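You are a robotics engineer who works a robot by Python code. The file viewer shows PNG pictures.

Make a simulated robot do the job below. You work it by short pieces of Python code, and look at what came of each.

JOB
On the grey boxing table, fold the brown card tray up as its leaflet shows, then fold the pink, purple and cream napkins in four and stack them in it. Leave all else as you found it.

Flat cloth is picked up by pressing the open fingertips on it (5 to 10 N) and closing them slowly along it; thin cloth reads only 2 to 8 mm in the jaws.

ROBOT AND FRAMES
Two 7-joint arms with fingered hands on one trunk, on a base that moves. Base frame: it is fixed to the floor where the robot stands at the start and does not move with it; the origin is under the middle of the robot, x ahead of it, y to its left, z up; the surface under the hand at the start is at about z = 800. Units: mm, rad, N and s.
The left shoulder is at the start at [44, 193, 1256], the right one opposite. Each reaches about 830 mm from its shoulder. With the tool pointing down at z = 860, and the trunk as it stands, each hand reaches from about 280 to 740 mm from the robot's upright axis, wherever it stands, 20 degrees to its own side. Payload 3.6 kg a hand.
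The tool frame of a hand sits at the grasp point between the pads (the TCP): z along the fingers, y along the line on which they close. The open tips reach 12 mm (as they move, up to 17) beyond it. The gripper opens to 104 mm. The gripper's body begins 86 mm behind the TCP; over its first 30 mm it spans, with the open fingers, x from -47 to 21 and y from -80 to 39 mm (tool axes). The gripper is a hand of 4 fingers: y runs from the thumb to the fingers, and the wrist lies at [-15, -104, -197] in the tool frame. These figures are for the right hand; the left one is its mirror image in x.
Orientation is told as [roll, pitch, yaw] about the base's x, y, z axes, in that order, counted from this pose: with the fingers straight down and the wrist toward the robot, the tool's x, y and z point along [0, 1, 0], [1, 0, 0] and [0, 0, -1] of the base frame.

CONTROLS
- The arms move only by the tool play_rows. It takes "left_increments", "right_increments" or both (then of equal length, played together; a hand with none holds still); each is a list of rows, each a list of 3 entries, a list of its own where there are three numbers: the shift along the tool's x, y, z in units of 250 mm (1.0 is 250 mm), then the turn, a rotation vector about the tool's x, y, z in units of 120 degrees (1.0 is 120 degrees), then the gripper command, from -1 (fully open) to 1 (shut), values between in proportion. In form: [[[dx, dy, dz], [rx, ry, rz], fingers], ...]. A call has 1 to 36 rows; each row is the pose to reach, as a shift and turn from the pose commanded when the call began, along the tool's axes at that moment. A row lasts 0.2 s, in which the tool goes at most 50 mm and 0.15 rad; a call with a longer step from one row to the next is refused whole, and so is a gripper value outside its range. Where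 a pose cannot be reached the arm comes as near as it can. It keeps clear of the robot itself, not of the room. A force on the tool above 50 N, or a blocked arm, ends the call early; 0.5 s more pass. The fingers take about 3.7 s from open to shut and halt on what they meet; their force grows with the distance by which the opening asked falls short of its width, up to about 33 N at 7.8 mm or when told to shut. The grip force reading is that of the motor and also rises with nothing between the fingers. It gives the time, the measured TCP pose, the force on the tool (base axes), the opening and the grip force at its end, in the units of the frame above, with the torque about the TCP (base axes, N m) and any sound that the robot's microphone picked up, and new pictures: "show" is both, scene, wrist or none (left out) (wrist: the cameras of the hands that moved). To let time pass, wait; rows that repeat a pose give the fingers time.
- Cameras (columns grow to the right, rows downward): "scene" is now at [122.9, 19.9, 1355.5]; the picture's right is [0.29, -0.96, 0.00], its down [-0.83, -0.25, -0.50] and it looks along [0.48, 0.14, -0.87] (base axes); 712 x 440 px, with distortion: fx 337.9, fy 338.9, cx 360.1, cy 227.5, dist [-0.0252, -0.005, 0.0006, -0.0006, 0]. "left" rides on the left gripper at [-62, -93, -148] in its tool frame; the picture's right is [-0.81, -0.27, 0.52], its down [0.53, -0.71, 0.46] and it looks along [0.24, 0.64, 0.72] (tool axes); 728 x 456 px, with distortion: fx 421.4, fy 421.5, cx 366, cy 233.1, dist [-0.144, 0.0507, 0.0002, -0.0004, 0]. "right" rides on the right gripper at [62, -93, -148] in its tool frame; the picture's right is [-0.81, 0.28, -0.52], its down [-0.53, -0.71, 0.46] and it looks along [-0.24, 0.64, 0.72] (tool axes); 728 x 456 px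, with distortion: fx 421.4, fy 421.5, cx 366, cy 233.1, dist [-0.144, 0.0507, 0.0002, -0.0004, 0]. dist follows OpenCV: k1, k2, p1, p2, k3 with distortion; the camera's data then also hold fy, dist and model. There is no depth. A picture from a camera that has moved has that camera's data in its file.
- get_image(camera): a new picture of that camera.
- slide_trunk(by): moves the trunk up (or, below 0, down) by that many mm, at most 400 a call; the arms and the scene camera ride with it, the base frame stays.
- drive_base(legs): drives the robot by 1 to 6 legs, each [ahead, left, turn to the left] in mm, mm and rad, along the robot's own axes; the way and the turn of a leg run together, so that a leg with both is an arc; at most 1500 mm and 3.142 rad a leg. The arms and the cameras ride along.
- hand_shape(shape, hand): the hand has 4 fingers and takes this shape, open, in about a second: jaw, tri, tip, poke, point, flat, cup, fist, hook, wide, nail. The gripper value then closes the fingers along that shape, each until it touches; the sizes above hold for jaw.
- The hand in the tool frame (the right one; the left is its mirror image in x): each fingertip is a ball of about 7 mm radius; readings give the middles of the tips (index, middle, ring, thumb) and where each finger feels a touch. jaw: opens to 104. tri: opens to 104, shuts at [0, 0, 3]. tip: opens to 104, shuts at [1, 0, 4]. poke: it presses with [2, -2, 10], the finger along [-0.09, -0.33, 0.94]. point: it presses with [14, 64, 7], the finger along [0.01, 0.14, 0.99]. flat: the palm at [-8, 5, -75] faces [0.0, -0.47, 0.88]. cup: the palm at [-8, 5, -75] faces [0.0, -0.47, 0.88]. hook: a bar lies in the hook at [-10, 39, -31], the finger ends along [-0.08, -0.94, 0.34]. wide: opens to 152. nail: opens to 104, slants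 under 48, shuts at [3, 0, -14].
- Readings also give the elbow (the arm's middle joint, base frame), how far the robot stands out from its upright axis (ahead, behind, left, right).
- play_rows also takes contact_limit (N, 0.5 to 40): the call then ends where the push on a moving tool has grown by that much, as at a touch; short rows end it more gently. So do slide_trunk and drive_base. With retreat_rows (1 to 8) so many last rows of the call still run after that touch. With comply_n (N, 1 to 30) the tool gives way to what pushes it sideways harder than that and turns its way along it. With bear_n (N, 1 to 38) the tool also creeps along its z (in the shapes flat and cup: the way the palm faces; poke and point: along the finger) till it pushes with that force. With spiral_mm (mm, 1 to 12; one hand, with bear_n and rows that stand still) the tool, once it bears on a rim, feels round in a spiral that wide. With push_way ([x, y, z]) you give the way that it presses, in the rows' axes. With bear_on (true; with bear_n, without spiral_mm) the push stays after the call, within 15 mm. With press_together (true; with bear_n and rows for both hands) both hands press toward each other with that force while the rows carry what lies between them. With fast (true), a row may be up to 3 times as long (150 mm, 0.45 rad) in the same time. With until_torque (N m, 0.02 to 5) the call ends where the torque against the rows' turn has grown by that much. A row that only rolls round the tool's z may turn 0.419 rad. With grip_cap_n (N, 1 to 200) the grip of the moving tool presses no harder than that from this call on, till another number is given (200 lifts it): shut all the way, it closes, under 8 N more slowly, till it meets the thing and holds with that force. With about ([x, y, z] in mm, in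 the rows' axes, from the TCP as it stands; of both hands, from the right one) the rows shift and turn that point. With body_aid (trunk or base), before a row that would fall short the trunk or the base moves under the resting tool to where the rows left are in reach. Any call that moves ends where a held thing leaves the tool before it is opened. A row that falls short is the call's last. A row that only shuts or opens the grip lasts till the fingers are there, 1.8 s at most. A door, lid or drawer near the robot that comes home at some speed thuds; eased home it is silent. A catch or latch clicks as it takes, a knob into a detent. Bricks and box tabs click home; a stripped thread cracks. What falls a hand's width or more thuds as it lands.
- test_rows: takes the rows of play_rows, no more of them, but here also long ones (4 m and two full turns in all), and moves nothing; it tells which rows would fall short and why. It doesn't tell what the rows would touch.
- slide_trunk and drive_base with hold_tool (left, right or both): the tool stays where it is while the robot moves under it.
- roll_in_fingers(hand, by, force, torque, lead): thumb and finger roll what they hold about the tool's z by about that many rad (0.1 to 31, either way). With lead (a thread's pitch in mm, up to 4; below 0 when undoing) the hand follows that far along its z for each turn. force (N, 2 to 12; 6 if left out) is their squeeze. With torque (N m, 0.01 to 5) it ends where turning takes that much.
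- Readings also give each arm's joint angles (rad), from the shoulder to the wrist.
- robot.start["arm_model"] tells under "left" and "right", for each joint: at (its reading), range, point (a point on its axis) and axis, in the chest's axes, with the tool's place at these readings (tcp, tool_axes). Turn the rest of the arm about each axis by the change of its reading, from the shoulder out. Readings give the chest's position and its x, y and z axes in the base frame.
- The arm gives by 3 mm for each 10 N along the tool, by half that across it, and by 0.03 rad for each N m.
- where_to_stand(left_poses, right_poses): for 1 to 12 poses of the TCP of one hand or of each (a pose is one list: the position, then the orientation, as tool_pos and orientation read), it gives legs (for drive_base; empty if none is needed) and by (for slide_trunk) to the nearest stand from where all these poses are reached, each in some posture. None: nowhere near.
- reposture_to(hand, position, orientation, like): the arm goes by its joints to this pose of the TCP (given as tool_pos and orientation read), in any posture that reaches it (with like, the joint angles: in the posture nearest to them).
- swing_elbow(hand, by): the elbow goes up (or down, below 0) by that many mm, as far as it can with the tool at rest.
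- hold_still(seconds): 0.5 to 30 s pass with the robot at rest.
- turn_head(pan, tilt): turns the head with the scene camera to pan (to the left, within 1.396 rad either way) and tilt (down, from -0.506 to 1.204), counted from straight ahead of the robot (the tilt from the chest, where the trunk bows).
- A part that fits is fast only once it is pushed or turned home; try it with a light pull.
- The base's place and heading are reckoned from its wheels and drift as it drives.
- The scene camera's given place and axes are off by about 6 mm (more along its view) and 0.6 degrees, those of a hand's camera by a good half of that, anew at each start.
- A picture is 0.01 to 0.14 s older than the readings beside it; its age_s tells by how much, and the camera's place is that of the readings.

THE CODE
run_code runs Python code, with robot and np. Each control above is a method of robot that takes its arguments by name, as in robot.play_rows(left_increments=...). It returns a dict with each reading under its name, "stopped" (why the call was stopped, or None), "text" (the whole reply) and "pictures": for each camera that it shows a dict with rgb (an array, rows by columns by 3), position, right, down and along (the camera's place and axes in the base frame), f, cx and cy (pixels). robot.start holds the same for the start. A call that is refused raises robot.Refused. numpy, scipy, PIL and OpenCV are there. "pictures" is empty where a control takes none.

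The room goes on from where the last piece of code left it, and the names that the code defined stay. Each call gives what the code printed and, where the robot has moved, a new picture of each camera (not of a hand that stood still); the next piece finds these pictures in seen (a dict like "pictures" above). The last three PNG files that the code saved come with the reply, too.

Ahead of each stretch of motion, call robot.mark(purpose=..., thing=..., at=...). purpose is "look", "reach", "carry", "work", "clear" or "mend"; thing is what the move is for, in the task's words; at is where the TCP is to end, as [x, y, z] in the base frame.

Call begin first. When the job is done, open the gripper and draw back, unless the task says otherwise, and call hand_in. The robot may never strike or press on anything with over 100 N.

Request:
begin()

```text
The code runs in /workdir/runs/start0.
clock: 0.0
left_tool_pos: [591.8, 93.0, 924.3]
left_orientation: [0.0, 0.0, 0.0]
left_force: [0.0, 0.0, 0.0]
left_ft_torque: [0.0, 0.0, 0.0]
left_grip_width: 103.7
left_finger_force: 0.0
left_shape: jaw
left_fingertips: [[-6.0, 57.1, 2.8], [10.4, 59.5, 3.9], [27.6, 59.8, 1.0], [-0.2, -58.5, 2.3]]
left_joint angles: [0.983, 0.222, -0.553, 1.541, 0.195, -1.435, 0.534]
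left_elbow: [251.0, 246.0, 1028.0]
right_tool_pos: [367.3, -315.2, 919.0]
right_orientation: [0.0, 0.002, 0.0]
right_force: [0.0, 0.0, 0.0]
right_ft_torque: [0.0, 0.0, 0.0]
right_grip_width: 103.7
right_finger_force: 0.1
right_shape: jaw
right_fingertips: [[6.2, 58.2, 3.0], [-11.5, 58.9, 4.3], [-27.7, 58.4, -0.1], [-0.4, -58.9, 2.2]]
right_joint angles: [-0.288, 1.716, -0.031, 2.318, 0.419, -0.745, 1.405]
right_elbow: [93.0, -501.0, 1276.0]
trunk travel left (down, up): [-481.0, 55.0]
robot x, y, heading: [3.5, 1.4, -0.002]
stands out: [670.0, 260.0, 320.0, 570.0]
chest position: [24.6, 0.0, 1262.9]
chest axes: [[0.9475, 0.0, -0.3198], [0.0, 1.0, 0.0], [0.3198, 0.0, 0.9475]]
head pan, tilt: [0.291, 1.052]
at 0 s; pictures: scene, right, left
```

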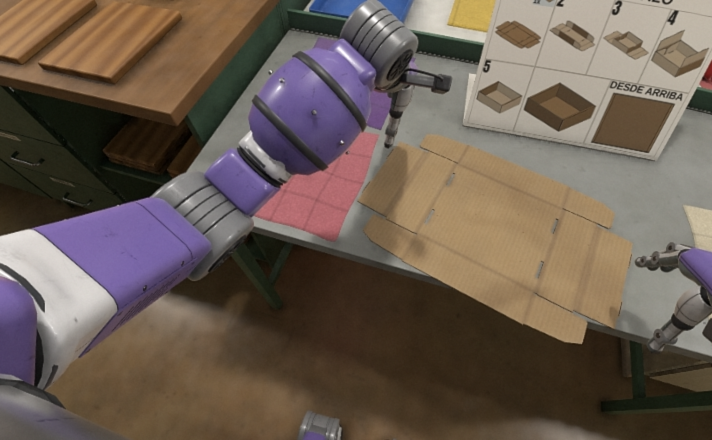

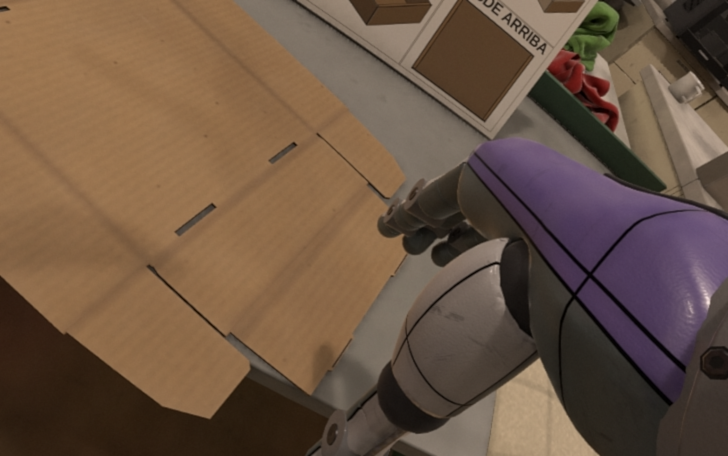

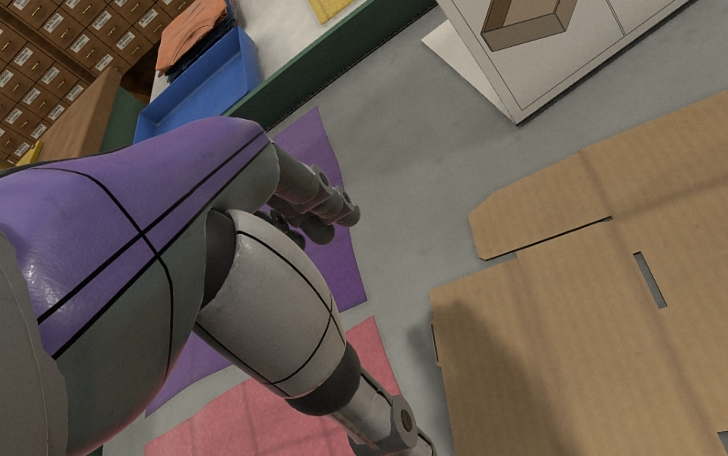

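```python
import numpy as np, cv2, json
from PIL import Image
print(robot.start.keys())
for k,v in robot.start['pictures'].items():
    print(k,{a:(b if a!='rgb' else b.shape) for a,b in v.items()})
print(robot.start['arm_model'])
im=Image.fromarray(robot.start['pictures']['scene']['rgb'])
im.crop((440,0,712,180)).resize((1360,900),Image.LANCZOS).save('a.png')
print([m for m in dir(robot) if not m.startswith('_')])
```

```text
dict_keys(['stopped', 'text', 'clock', 'left_tool_pos', 'left_orientation', 'left_force', 'left_ft_torque', 'left_grip_width', 'left_finger_force', 'left_shape', 'left_fingertips', 'left_joint angles', 'left_elbow', 'right_tool_pos', 'right_orientation', 'right_force', 'right_ft_torque', 'right_grip_width', 'right_finger_force', 'right_shape', 'right_fingertips', 'right_joint angles', 'right_elbow', 'trunk travel left (down, up)', 'robot x, y, heading', 'stands out', 'chest position', 'chest axes', 'head pan, tilt', 'pictures', 'arm_model'])
scene {'position': array([ 122.9,   19.9, 1355.5]), 'right': array([ 0.2875, -0.9578,  0.    ]), 'down': array([-0.8316, -0.2496, -0.496 ]), 'along': array([ 0.4751,  0.1426, -0.8683]), 'f': 337.9, 'cx': 360.1, 'cy': 227.5, 'fy': 338.9, 'dist': array([-0.0252, -0.005 ,  0.0006, -0.0006,  0.    ]), 'model': 'radial', 'age_s': 0.026, 'rgb': (440, 712, 3)}
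right {'position': array([ 274.1, -252.5, 1067.6]), 'right': array([ 0.2763, -0.8102,  0.5169]), 'down': array([-0.7141, -0.533 , -0.4538]), 'along': array([ 0.6432, -0.2437, -0.7259]), 'f': 421.4, 'cx': 366.0, 'cy': 233.1, 'fy': 421.5, 'dist': array([-0.144 ,  0.0507,  0.0002, -0.0004,  0.    ]), 'model': 'radial', 'age_s': 0.035, 'rgb': (456, 728, 3)}
left {'position': array([ 499.3,   30. , 1071.3]), 'right': array([-0.2754, -0.8099, -0.518 ]), 'down': array([-0.7134,  0.5333, -0.4547]), 'along': array([ 0.6444,  0.2442, -0.7245]), 'f': 421.4, 'cx': 366.0, 'cy': 233.1, 'fy': 421.5, 'dist': array([-0.144 ,  0.0507,  0.0002, -0.0004,  0.    ]), 'model': 'radial', 'age_s': 0.044, 'rgb': (456, 728, 3)}
{'left': {'at': [0.98227, 0.22201, -0.5524, 1.54078, 0.19565, -1.43518, 0.53477], 'range': [[-1.15192, 2.96706], [-0.40143, 2.56563], [-2.56563, 2.56563], [0.03491, 2.51327], [-2.86234, 2.86234], [-2.00713, 2.00713], [-3.00197, 3.00197]], 'point': [[20.0, 124.6, 0.0], [20.0, 192.6, 0.0], [95.9, 213.2, -50.7], [289.7, 246.4, -150.2], [367.5, 206.7, -108.7], [483.6, 107.8, 14.2], [529.0, 107.8, -16.9]], 'axis': [[0.0, -1.0, 0.0], [0.5551, 0.0, 0.8318], [-0.8113, -0.2203, 0.5415], [-0.1354, -0.8303, -0.5406], [-0.5927, 0.5051, -0.6273], [-0.2871, -0.8603, -0.4213], [-0.8257, -0.0008, 0.5641]], 'slides': [False, False, False, False, False, False, False], 'tcp': [645.6, 93.0, -139.3], 'tool_axes': [[-0.0004, 1.0, 0.0007], [0.9474, 0.0002, 0.3199], [0.3199, 0.0008, -0.9474]]}, 'right': {'at': [-0.28746, 1.71583, -0.03124, 2.3171, 0.41905, -0.74456, 1.40447], 'range': [[-1.15192, 2.96706], [-0.40143, 2.56563], [-2.56563, 2.56563], [0.03491, 2.51327], [-2.86234, 2.86234], [-2.00713, 2.00713], [-3.00197, 3.00197]], 'point': [[20.0, -124.6, 0.0], [20.0, -192.6, 0.0], [23.8, -285.2, 13.0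], [60.5, -501.5, 34.1], [141.9, -461.1, 1.0], [273.0, -330.2, -62.4], [318.3, -330.2, -93.5]], 'axis': [[0.0, -1.0, 0.0], [-0.959, 0.0, 0.2836], [0.041, -0.9895, 0.1386], [0.3104, 0.1445, 0.9396], [0.6694, 0.6685, -0.3239], [0.5582, -0.1649, 0.8132], [0.8245, 0.0003, -0.5659]], 'slides': [False, False, False, False, False, False, False], 'tcp': [434.7, -315.2, -216.2], 'tool_axes': [[-0.0006, 1.0, -0.0003], [0.9481, 0.0007, 0.3179], [0.3179, -0.0001, -0.9481]]}}
['Refused', 'start']
at 0 s; pictures: a.png
```

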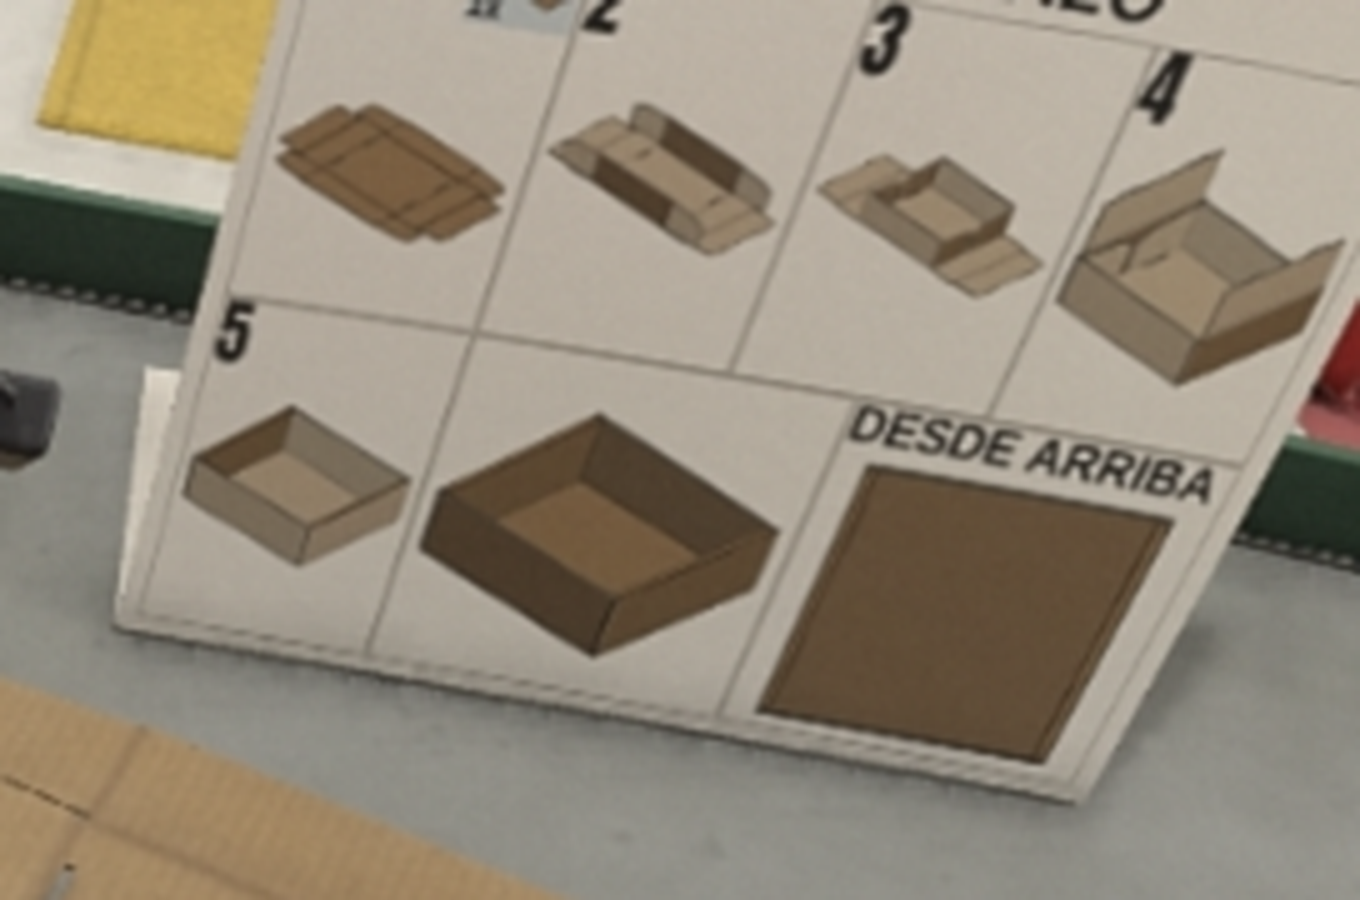

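```python
from scipy.spatial.transform import Rotation as Rot
def K(c): return np.array([[c['f'],0,c['cx']],[0,c.get('fy',c['f']),c['cy']],[0,0,1.]])
def CR(c): return np.array([c['right'],c['down'],c['along']],float)
def ray(c,uv):
    uv=np.asarray(uv,float).reshape(-1,1,2)
    n=cv2.undistortPointsIter(uv,K(c),np.asarray(c['dist'],float),None,None,(3,50,1e-9)).reshape(-1,2)
    d=np.c_[n,np.ones(len(n))]@CR(c)
    return d/np.linalg.norm(d,axis=1)[:,None]
def hit(c,uv,z=800.):
    d=ray(c,uv); p=np.asarray(c['position'],float)
    return p+d*((z-p[2])/d[:,2])[:,None]
def proj(c,P):
    P=np.asarray(P,float).reshape(-1,3)
    Q=(P-np.asarray(c['position'],float))@CR(c).T
    uv,_=cv2.projectPoints(Q,np.zeros(3),np.zeros(3),K(c),np.asarray(c['dist'],float))
    return uv.reshape(-1,2)
def tri(obs):
    A=np.zeros((3,3));b=np.zeros(3);L=[]
    for c,uv in obs:
        d=ray(c,uv)[0];p=np.asarray(c['position'],float);M=np.eye(3)-np.outer(d,d);A+=M;b+=M@p;L.append((M,p))
    X=np.linalg.solve(A,b)
    return X,[round(float(np.linalg.norm(M@(X-p))),1) for M,p in L]
def ortho(c,x0,x1,y0,y1,z=800.,s=2.,name=None,grid=50):
    # picture: up=+x, left=+y
    H=int((x1-x0)*s);W=int((y1-y0)*s)
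    xs=x1-(np.arange(H)+.5)/s; ys=y1-(np.arange(W)+.5)/s
    X,Y=np.meshgrid(xs,ys,indexing='ij')
    P=np.c_[X.ravel(),Y.ravel(),np.full(X.size,z)]
    Q=(P-np.asarray(c['position'],float))@CR(c).T
    xn=Q[:,0]/Q[:,2];yn=Q[:,1]/Q[:,2];r2=xn*xn+yn*yn
    k1,k2,p1,p2,k3=c['dist']
    rad=1+k1*r2+k2*r2*r2
    xd=xn*rad+2*p1*xn*yn+p2*(r2+2*xn*xn); yd=yn*rad+p1*(r2+2*yn*yn)+2*p2*xn*yn
    u=c['f']*xd+c['cx'];v=c.get('fy',c['f'])*yd+c['cy']
    bad=(Q[:,2]<=0)|(r2>2.2);u[bad]=-10
    o=cv2.remap(np.ascontiguousarray(c['rgb']),u.reshape(H,W).astype(np.float32),v.reshape(H,W).astype(np.float32),cv2.INTER_CUBIC)
    if grid:
        for gx in range(int(np.ceil(x0/grid))*grid,int(x1),grid):
            r=int((x1-gx)*s); cv2.line(o,(0,r),(12,r),(0,255,255),1); cv2.putText(o,str(gx),(14,r+4),0,0.4,(0,255,255),1)
            for gy in range(int(np.ceil(y0/grid))*grid,int(y1),grid):
                cv2.drawMarker(o,(int((y1-gy)*s),r),(0,255,255),0,5,1)
        for gy in range(int(np.ceil(y0/grid))*grid,int(y1),grid):
            q=int((y1-gy)*s); cv2.line(o,(q,0),(q,12),(0,255,255),1); cv2.putText(o,str(gy),(q-12,24),0,0.4,(0,255,255),1)
    if name: Image.fromarray(o).save(name)
    return o
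def crop(c,box,s,name):
    im=Image.fromarray(c['rgb'] if isinstance(c,dict) else c).crop(box)
    im=im.resize((int(im.width*s),int(im.height*s)),Image.LANCZOS); im.save(name)
np.set_printoptions(precision=1,suppress=True,linewidth=160)
S0=robot.start['pictures']
robot.mark(purpose='look',thing='leaflet and boxing table',at=[591.8,93.0,924.3])
r=robot.turn_head(pan=-0.25,tilt=0.75)
print(r['text'])
S1=r['pictures']['scene']
crop(S1,(150,0,510,250),4,'a.png')
ortho(S0['scene'],200,900,-500,600,s=1.3,name='b.png')
```

```text
clock: 1.4
left_tool_pos: [591.8, 93.0, 924.3]
left_orientation: [0.0, 0.0, 0.0]
left_force: [0.1, 0.1, 0.0]
left_ft_torque: [-0.01, 0.01, 0.0]
left_grip_width: 103.7
left_finger_force: 0.1
left_shape: jaw
left_fingertips: [[-6.0, 57.1, 2.8], [10.4, 59.5, 3.9], [27.6, 59.8, 1.0], [-0.2, -58.5, 2.3]]
left_joint angles: [0.983, 0.222, -0.553, 1.541, 0.195, -1.435, 0.534]
left_elbow: [251.0, 246.0, 1028.0]
right_tool_pos: [367.3, -315.1, 919.0]
right_orientation: [0.0, 0.002, 0.0]
right_force: [-0.1, -0.1, -0.1]
right_ft_torque: [0.01, -0.01, 0.01]
right_grip_width: 103.7
right_finger_force: 0.1
right_shape: jaw
right_fingertips: [[6.2, 58.2, 3.0], [-11.5, 58.9, 4.3], [-27.7, 58.4, -0.1], [-0.4, -58.9, 2.2]]
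right_joint angles: [-0.288, 1.716, -0.031, 2.318, 0.419, -0.745, 1.405]
right_elbow: [93.0, -501.0, 1276.0]
trunk travel left (down, up): [-481.0, 55.0]
robot x, y, heading: [3.5, 1.4, -0.002]
stands out: [670.0, 260.0, 320.0, 570.0]
chest position: [24.6, 0.0, 1262.9]
chest axes: [[0.9475, 0.0, -0.3198], [0.0, 1.0, 0.0], [0.3198, 0.0, 0.9475]]
head pan, tilt: [-0.248, 0.752]
at 1 s; pictures: scene, a.png, b.png
```

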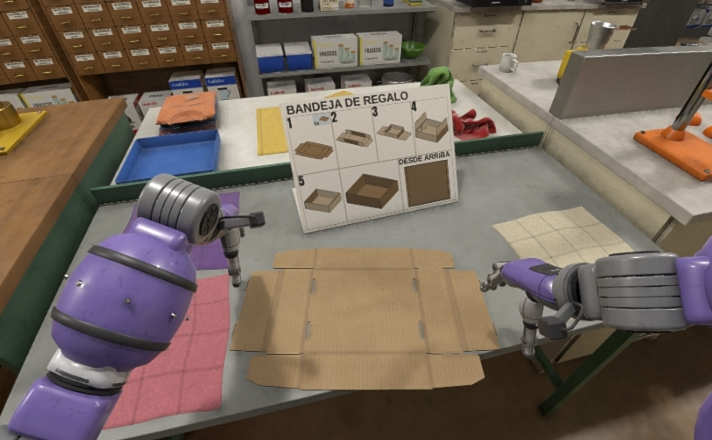

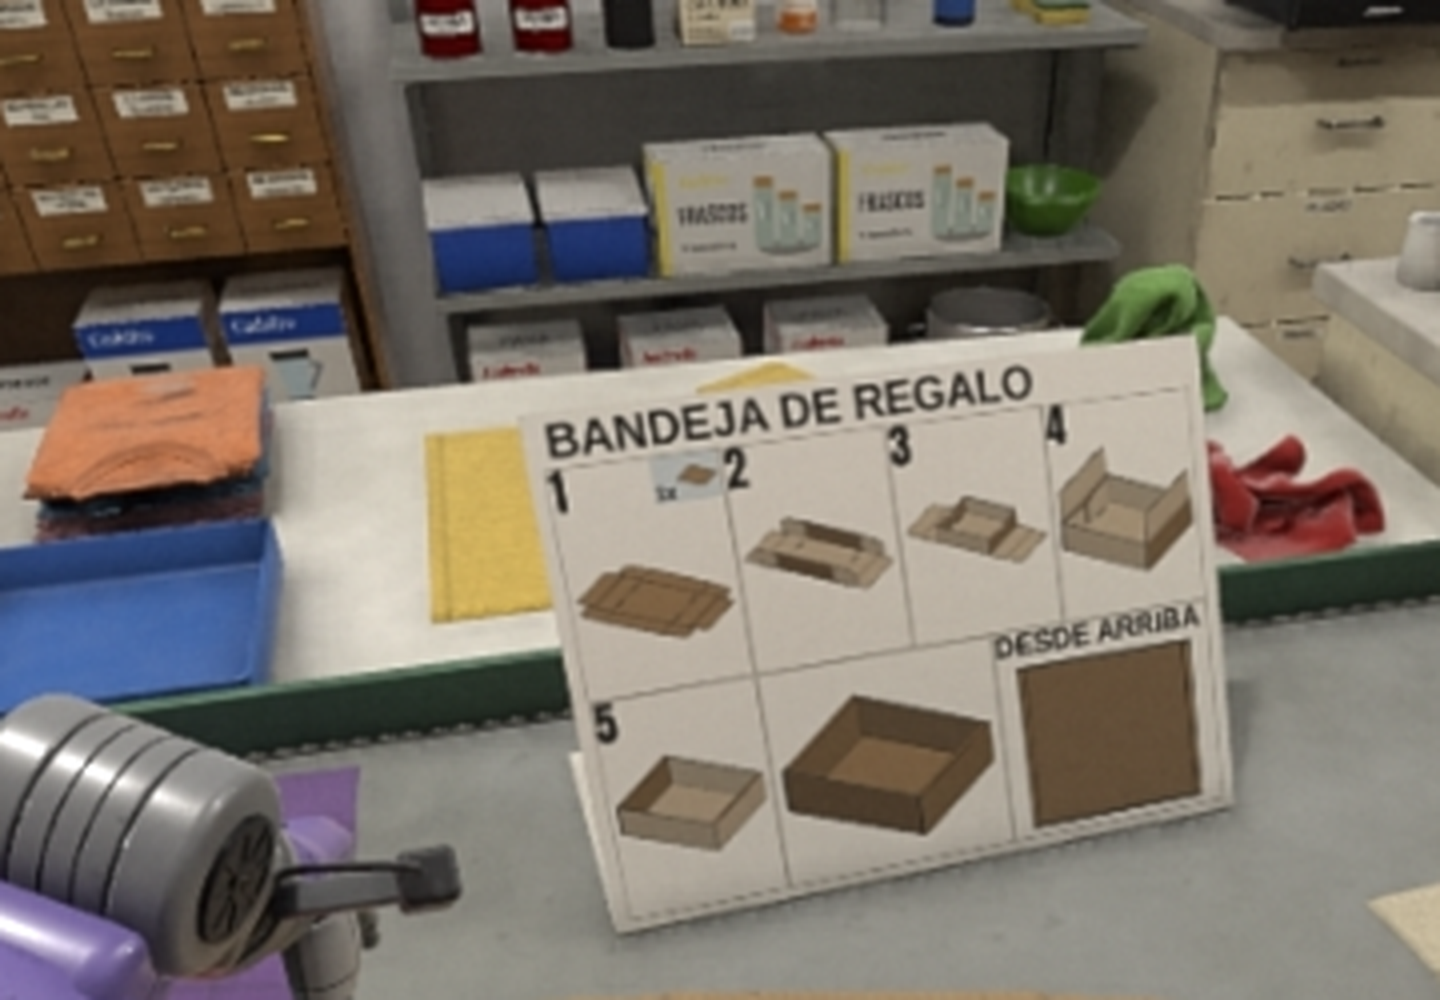

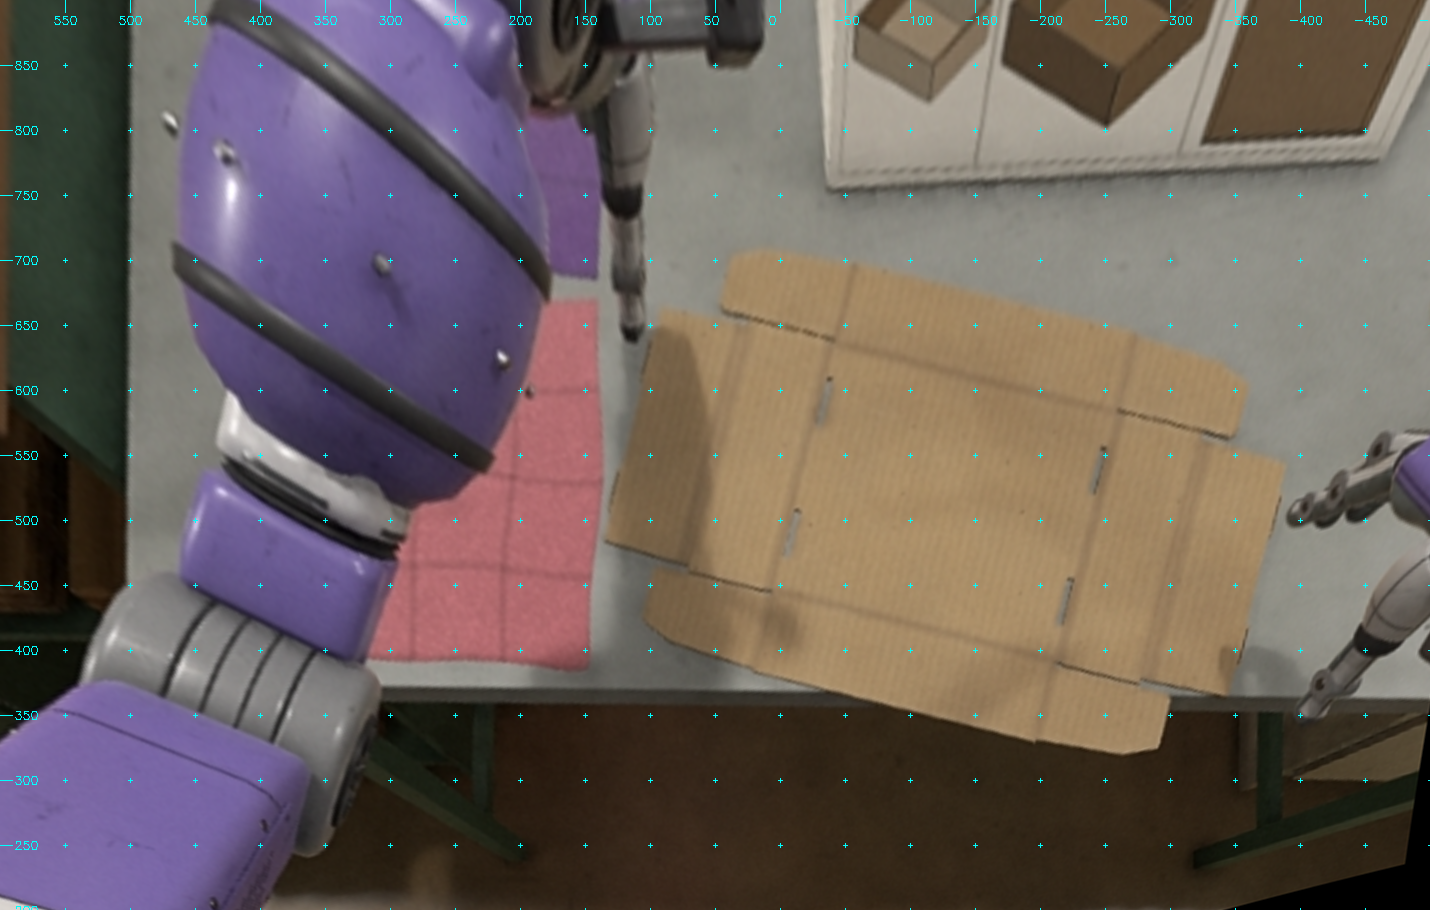

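```python
ortho(S1,300,1000,-950,550,s=1.0,name='a.png')
ortho(S0['right'],300,720,-420,-60,s=3,name='b.png')
ortho(S0['left'],420,800,-160,220,s=3,name='c.png')
```

```text
at 1 s; pictures: a.png, b.png, c.png
```

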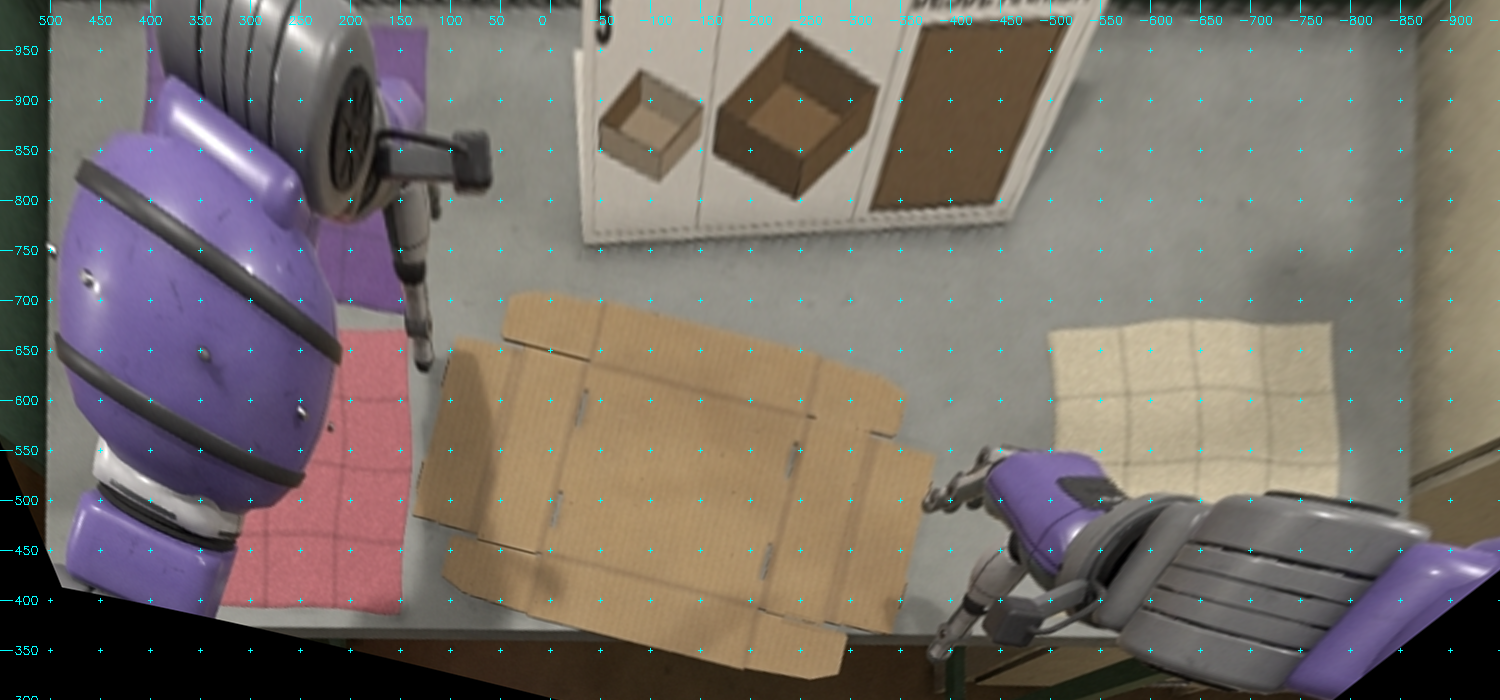

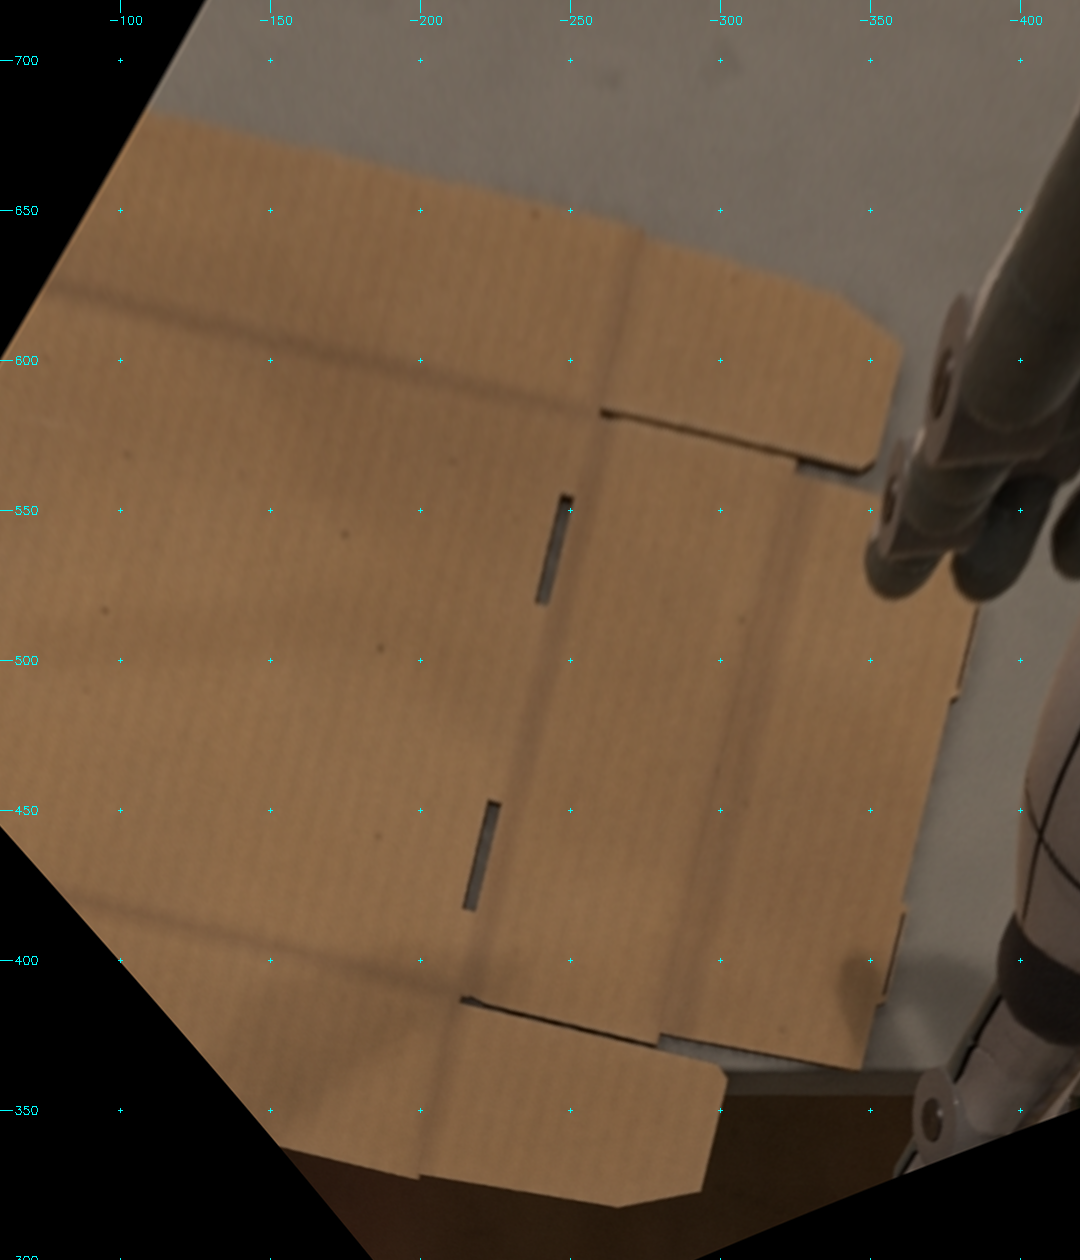

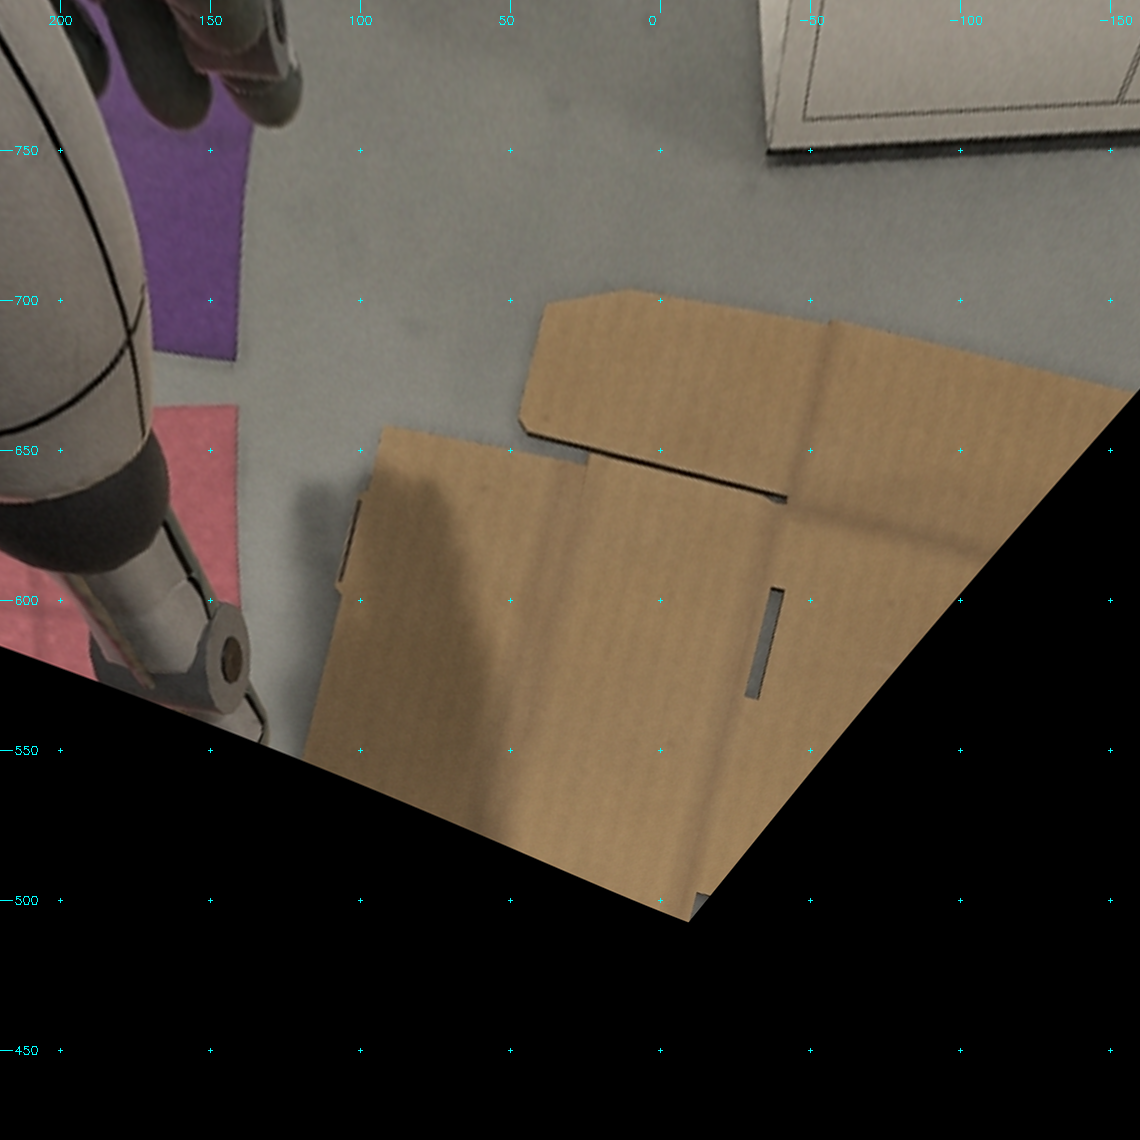

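```python
crop(S0['right'],(300,130,560,456),3.5,'a.png')
crop(S0['left'],(230,120,470,456),3.5,'b.png')
crop(S1,(460,230,640,380),7,'c.png')
```

```text
at 1 s; pictures: a.png, b.png, c.png
```

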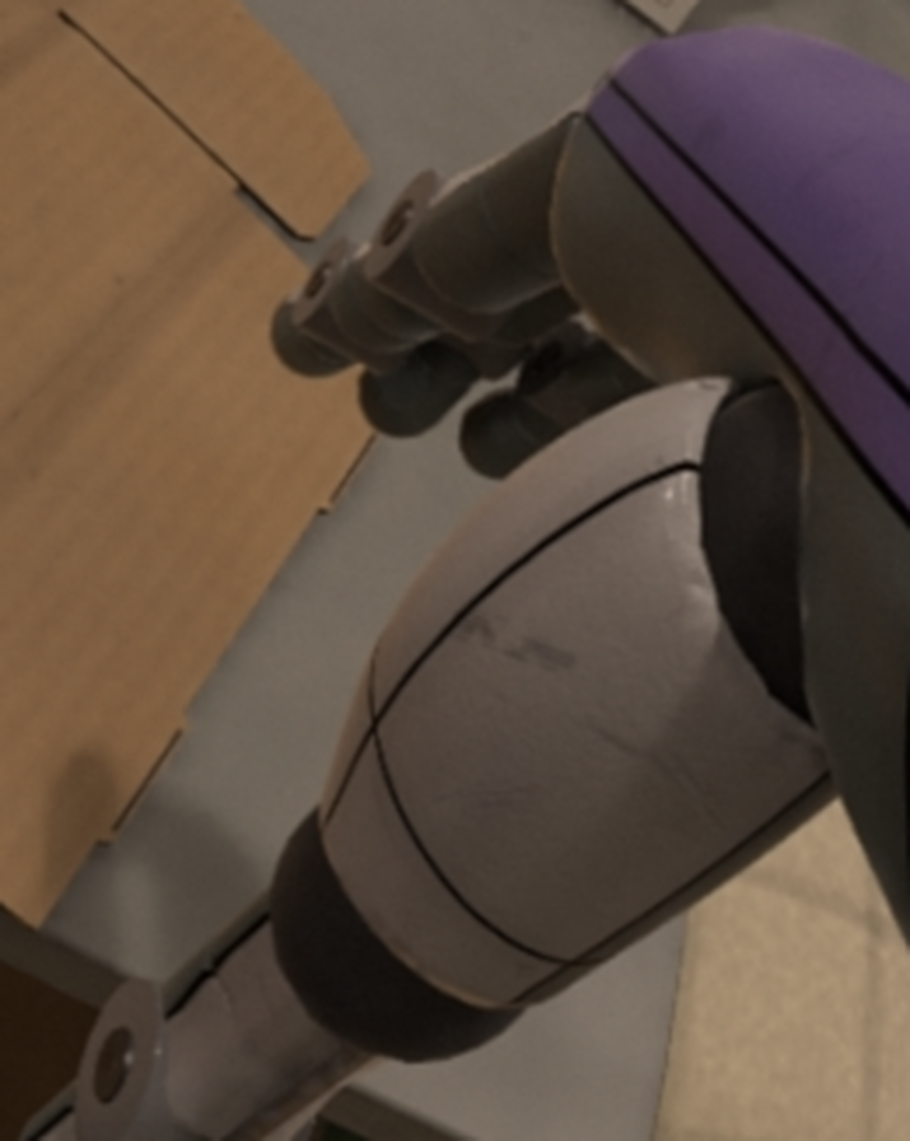

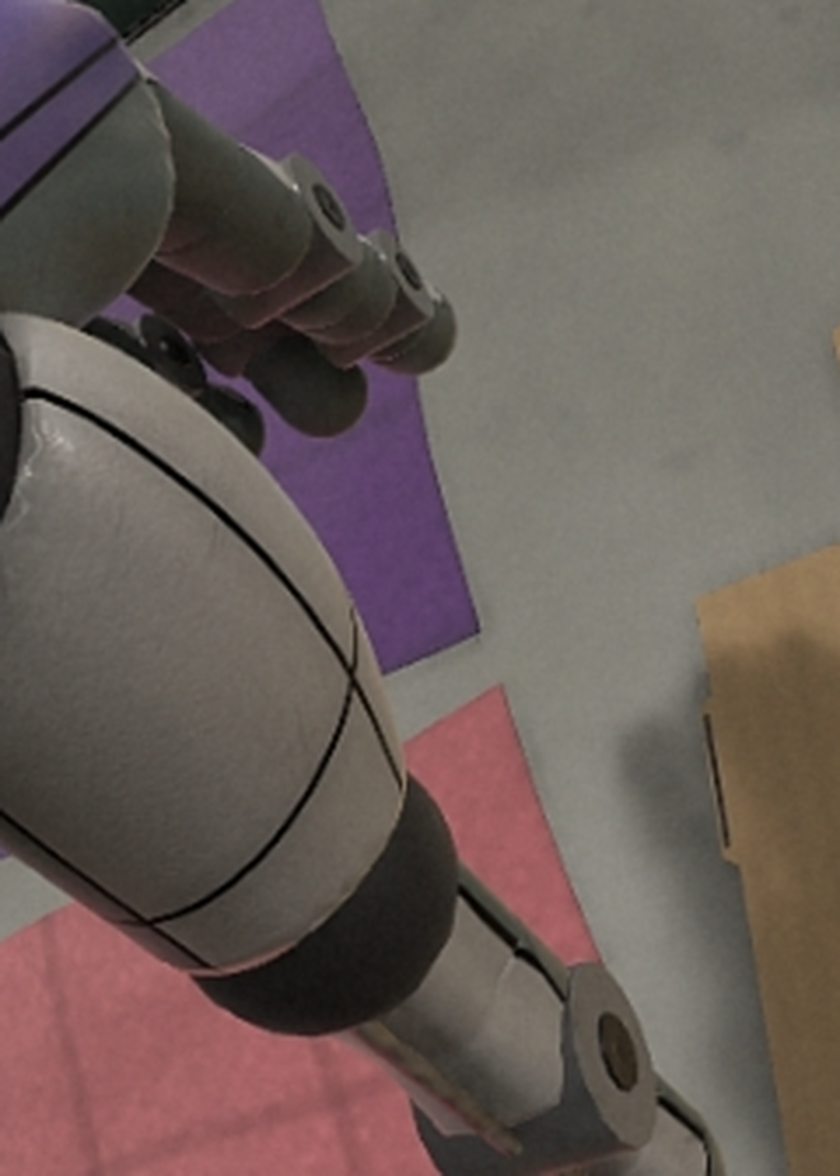

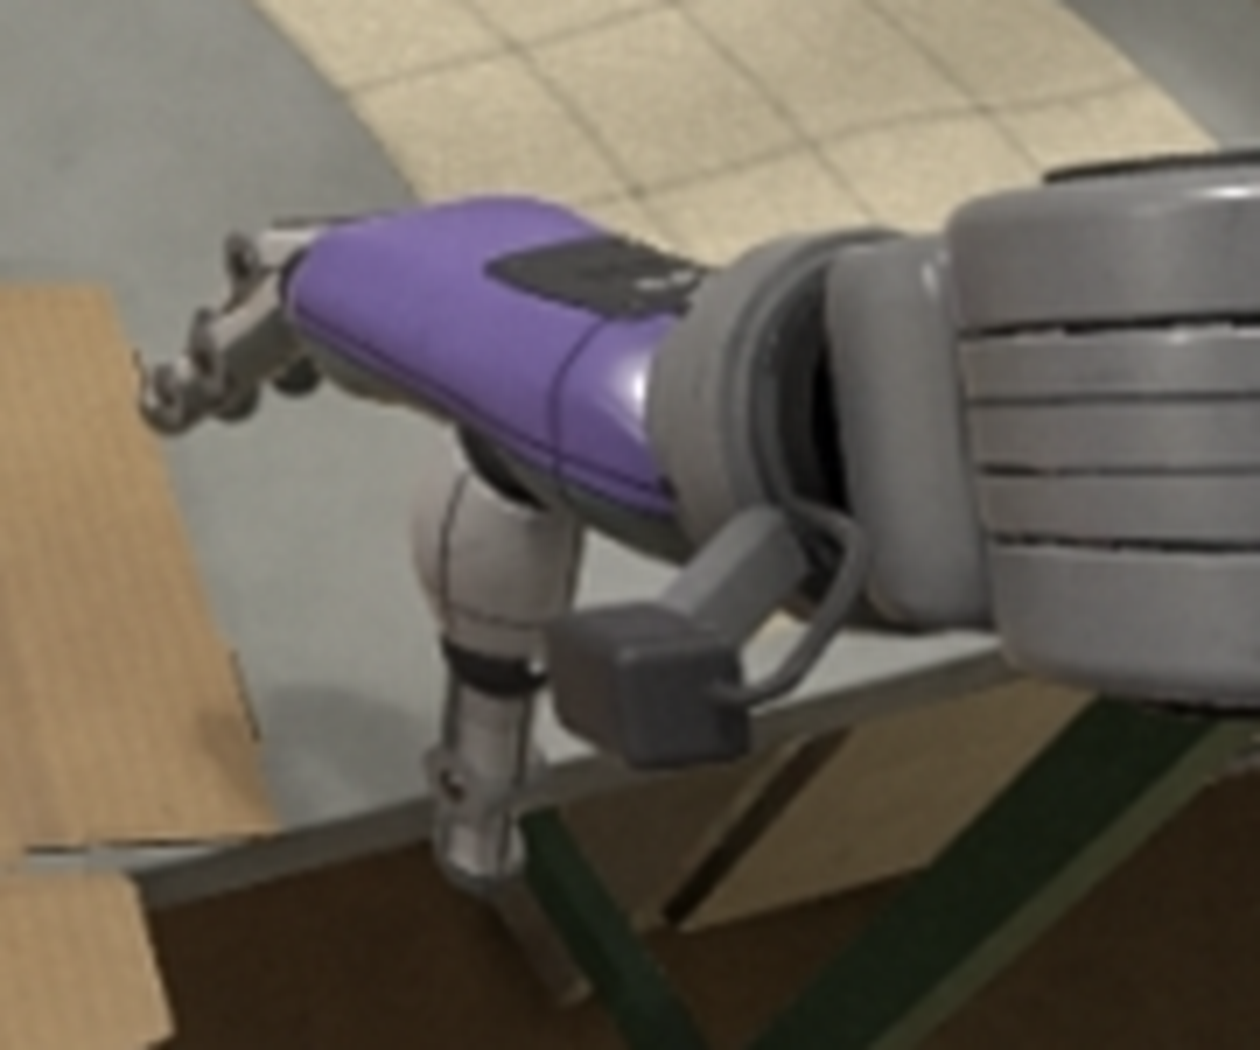

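```python
from scipy.spatial.transform import Slerp
from scipy.optimize import least_squares
R0=np.array([[0,1,0],[1,0,0],[0,0,-1.]])
d2r=np.pi/180
def RO(o): return Rot.from_euler('xyz',o).as_matrix()@R0
def OR(R): return Rot.from_matrix(R@R0.T).as_euler('xyz')
def RT(yaw,pitch=0,roll=0): return RO([roll*d2r,pitch*d2r,yaw*d2r])
ST={'r':r}
def meas(h,rr=None):
    rr=rr or ST['r']; return np.array(rr[h+'_tool_pos'],float),RO(rr[h+'_orientation'])
CMD={h:[*meas(h),-1.] for h in('left','right')}
def sync(h):
    CMD[h][0],CMD[h][1]=meas(h)
def G(w): return float(np.clip(1-2*w/104.,-1,1))
def tips(h,rr=None):
    rr=rr or ST['r']; p,R=meas(h,rr); return p+np.array(rr[h+'_fingertips'],float)@R.T
def brief(rr,hs=('left','right')):
    print('t',rr.get('clock'),'stopped:',rr.get('stopped'))
    for h in hs:
        print(' ',h,np.array(rr[h+'_tool_pos']),'rpy',np.array(rr[h+'_orientation'])/d2r,'F',np.array(rr[h+'_force']),'T',rr[h+'_ft_torque'],'w',rr[h+'_grip_width'],'gf',rr[h+'_finger_force'])
    known=('clock','left_tool','left_ori','left_force','left_ft','left_grip','left_finger_force','left_shape','left_fingertips','left_joint','left_elbow','right_tool','right_ori','right_force','right_ft','right_grip','right_finger_force','right_shape','right_fingertips','right_joint','right_elbow','trunk travel','robot x','stands out','chest','head pan')
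    for l in rr['text'].split('\n'):
        if l.strip() and not l.startswith(known): print('  >',l)
def torows(h,traj):
    p0,Rc,_=CMD[h]
    return [[list(map(float,Rc.T@(np.asarray(p)-p0)/250.)),list(map(float,Rot.from_matrix(Rc.T@R).as_rotvec()/(120*d2r))),float(g)] for p,R,g in traj]
def seg(a,b,step=30,rstep=0.12,n=None):
    (p0,Ra,g0),(p1,Rb,g1)=a,b
    p0=np.asarray(p0,float);p1=np.asarray(p1,float)
    rv=Rot.from_matrix(Ra.T@Rb).as_rotvec()
    if n is None: n=max(1,int(np.ceil(max(np.linalg.norm(p1-p0)/step,np.linalg.norm(rv)/rstep))))
    return [(p0+(p1-p0)*t,Ra@Rot.from_rotvec(rv*t).as_matrix(),g0+(g1-g0)*t) for t in np.arange(1,n+1)/n]
def path(h,wps,step=30,rstep=0.12,start=None):
    cur=start or tuple(CMD[h]);T=[]
    for w in wps:
        T+=seg(cur,w[:3],step=(w[3] if len(w)>3 else step),rstep=rstep);cur=T[-1]
    return T
def flow(h,wps,n=None,step=35,rstep=0.12,start=None):
    # smooth eased spline through way points
    from scipy.interpolate import PchipInterpolator as PC
    W=[start or tuple(CMD[h])]+[w[:3] for w in wps]
    s=[0]
    for a,b in zip(W[:-1],W[1:]):
        s.append(s[-1]+max(np.linalg.norm(np.asarray(b[0])-a[0])/step,Rot.from_matrix(a[1].T@b[1]).magnitude()/rstep,0.2))
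    s=np.array(s)
    P=PC(s,np.array([w[0] for w in W],float));g=PC(s,[w[2] for w in W]);SL=Slerp(s,Rot.from_matrix([w[1] for w in W]))
    n=n or int(np.ceil(s[-1]*1.2))+1
    while True:
        t=np.arange(1,n+1)/n; t=0.65*t+0.35*(t*t*(3-2*t)); t=np.clip(t*s[-1],0,s[-1])
        T=[(P(x),SL(x).as_matrix(),float(np.clip(g(x),-1,1))) for x in t]
        A=[W[0]]+T
        if all(np.linalg.norm(b[0]-a[0])<48 and Rot.from_matrix(a[1].T@b[1]).magnitude()<0.145 for a,b in zip(A[:-1],A[1:])): return T
        n+=1
def play(left=None,right=None,quiet=False,**kw):
    TT={h:list(t) for h,t in(('left',left),('right',right)) if t}
    n=max(len(t) for t in TT.values())
    for h in TT: TT[h]+= [TT[h][-1]]*(n-len(TT[h]))
    k=int(np.ceil(n/36));m=int(np.ceil(n/k))
    for i in range(0,n,m):
        a={h+'_increments':torows(h,t[i:i+m]) for h,t in TT.items()}
        rr=robot.play_rows(**a,**kw);ST['r']=rr
        for h,t in TT.items():
            e=t[i:i+m][-1];CMD[h]=[np.array(e[0],float),e[1],e[2]]
            if rr['stopped'] or 'bear_n' in kw or np.linalg.norm(meas(h)[0]-e[0])>8: sync(h)
        if rr['stopped']: break
    if not quiet: brief(rr,tuple(TT))
    return rr
def test(left=None,right=None):
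    TT={h:list(t) for h,t in(('left',left),('right',right)) if t}
    n=max(len(t) for t in TT.values())
    for h in TT:
        TT[h]+= [TT[h][-1]]*(n-len(TT[h]))
        if n>36: TT[h]=[TT[h][int(round(i))] for i in np.linspace(0,n-1,36)]
    rr=robot.test_rows(**{h+'_increments':torows(h,t) for h,t in TT.items()})
    print(rr['text'] if isinstance(rr,dict) else rr);return rr
AM=robot.start['arm_model']
def fk(h,q,rr=None):
    rr=rr or ST['r'];m=AM[h];Cp=np.array(rr['chest position']);Ca=np.array(rr['chest axes']).T
    Rr=np.eye(3);t=np.zeros(3);pts=[]
    for i in range(7):
        pt=np.array(m['point'][i]);ax=np.array(m['axis'][i]);ax=ax/np.linalg.norm(ax)
        pts.append(Cp+Ca@(Rr@pt+t))
        Ri=Rot.from_rotvec(ax*(q[i]-m['at'][i])).as_matrix()
        t=Rr@(pt-Ri@pt)+t;Rr=Rr@Ri
    return Cp+Ca@(Rr@np.array(m['tcp'])+t),Ca@Rr@np.array(m['tool_axes']).T,np.array(pts)
def ik(h,p,R,q0=None,w=1.0):
    q0=np.array(q0 if q0 is not None else ST['r'][h+'_joint angles']);rg=np.array(AM[h]['range'])
    def f(q):
        P,RR,_=fk(h,q)
        return np.r_[P-p,200*Rot.from_matrix(RR@R.T).as_rotvec(),w*(q-q0)]
    s=least_squares(f,np.clip(q0,rg[:,0]+.06,rg[:,1]-.06),bounds=(rg[:,0]+.05,rg[:,1]-.05))
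    return s.x,np.linalg.norm(s.fun[:6])
BX={'c':np.array([510.,-128.,800.]),'yaw':-13.2}
def BR(): return Rot.from_euler('z',BX['yaw'],degrees=True).as_matrix()
def B(a,b,z=0): return BX['c']+BR()@np.array([a,b,z],float)
def toB(P): return (np.asarray(P)-BX['c'])@BR()
def RB(yaw,pitch=0,roll=0): return RT(yaw+BX['yaw'],pitch,roll)
for nm,P in dict(rc_wall_far=[643,-273],rc_slit_far=[582.5,-260],rc_slit_near=[387,-213],rc_wall_near=[327.5,-199.5],rc_eartip=[323,-293.5],rc_eartip2=[360,-302],rc_eartop=[317.5,-266],rc_rim=[371.5,-278.5],rc_rim2=[375.5,-280],rc_in=[364,-346.5],rc_tab=[386,-355],lc_wall=[693,-57],lc_slit=[633.5,-42],lc_in=[657.5,92.5],lc_rim=[645.5,24]).items(): print(nm,toB(P+[800])[:2])
for h,p,R in [('left',B(0,50,10),RB(-60)),('left',B(0,50,10),RB(-90)),('right',B(-130,-90,10),RB(0,-30)),('right',B(-110,-90,30),RB(0,-50)),('right',B(-110,-90,30),RB(30,-50)),('right',B(150,-70,10),RB(0,10)),('right',B(150,-70,10),RB(0,30)),('right',B(0,-230,10),RB(90,-10)),('right',B(0,-110,10),RB(90,20)),('left',B(0,230,10),RB(-90,-10)),('left',B(0,110,10),RB(-90,20))]:
    q,e=ik(h,p,R);print(h,p,np.round(q,2).tolist(),round(e,1),fk(h,q)[2][3])
```

```text
rc_wall_far [ 162.6 -110.8]
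rc_slit_far [ 100.7 -112. ]
rc_slit_near [-100.3 -110.8]
rc_wall_near [-161.4 -111.3]
rc_eartip [-144.3 -203.8]
rc_eartip2 [-106.3 -203.7]
rc_eartop [-155.9 -178.3]
rc_rim [-100.5 -178.2]
rc_rim2 [ -96.2 -178.7]
rc_in [ -92.2 -246.1]
rc_tab [ -68.9 -249.3]
lc_wall [162.  110.9]
lc_slit [100.6 111.9]
lc_in [ 93.3 248.4]
lc_rim [ 97.2 178.9]
left [521.4 -79.3 810. ] [0.99, -0.03, -0.64, 1.03, 0.82, -1.13, -0.82] 0.0 [ 254.1  167.3 1025.8]
left [521.4 -79.3 810. ] [1.25, -0.23, -0.35, 0.42, 0.81, -1.32, -1.6] 0.1 [ 300.2  112.  1095.8]
right [ 362.9 -185.9  810. ] [-0.03, 0.59, -0.64, 2.08, -0.96, -1.01, 1.48] 0.0 [ -27.  -352.8  996.6]
right [ 382.4 -190.5  830. ] [0.08, 0.63, -0.83, 1.88, -1.44, -1.15, 1.9] 0.0 [  -0.8 -359.7  995.1]
right [ 382.4 -190.5  830. ] [0.18, 0.97, -0.93, 1.84, -1.72, -0.8, 2.4] 0.0 [  32.8 -437.5 1061.2]
right [ 640.1 -230.4  810. ] [-1.1, 2.52, 0.62, 1.41, 1.01, -0.4, 1.59] 85.1 [ 307.  -361.7 1270.5]
right [ 640.1 -230.4  810. ] [-1.1, 2.52, 0.66, 1.31, 1.69, -0.47, 0.97] 109.9 [ 307.5 -361.  1271.2]
right [ 457.5 -351.9  810. ] [-1.1, 2.46, 0.0, 1.24, 0.8, 0.91, 0.5] 30.6 [ 287.6 -389.1 1262.2]
right [ 484.9 -235.1  810. ] [-1.1, 2.52, 0.53, 1.48, 2.33, -0.4, -1.09] 22.7 [ 306.1 -363.4 1269. ]
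left [562.5  95.9 810. ] [1.35, 0.06, -0.08, 0.2, 0.89, -1.47, -2.02] 16.3 [ 325.3  208.7 1120.4]
left [535.1 -20.9 810. ] [1.24, -0.16, -0.61, 0.6, 0.68, -1.4, -1.37] 0.0 [ 299.3  125.2 1088.4]
at 1 s; pictures: none, as the robot has not moved
```

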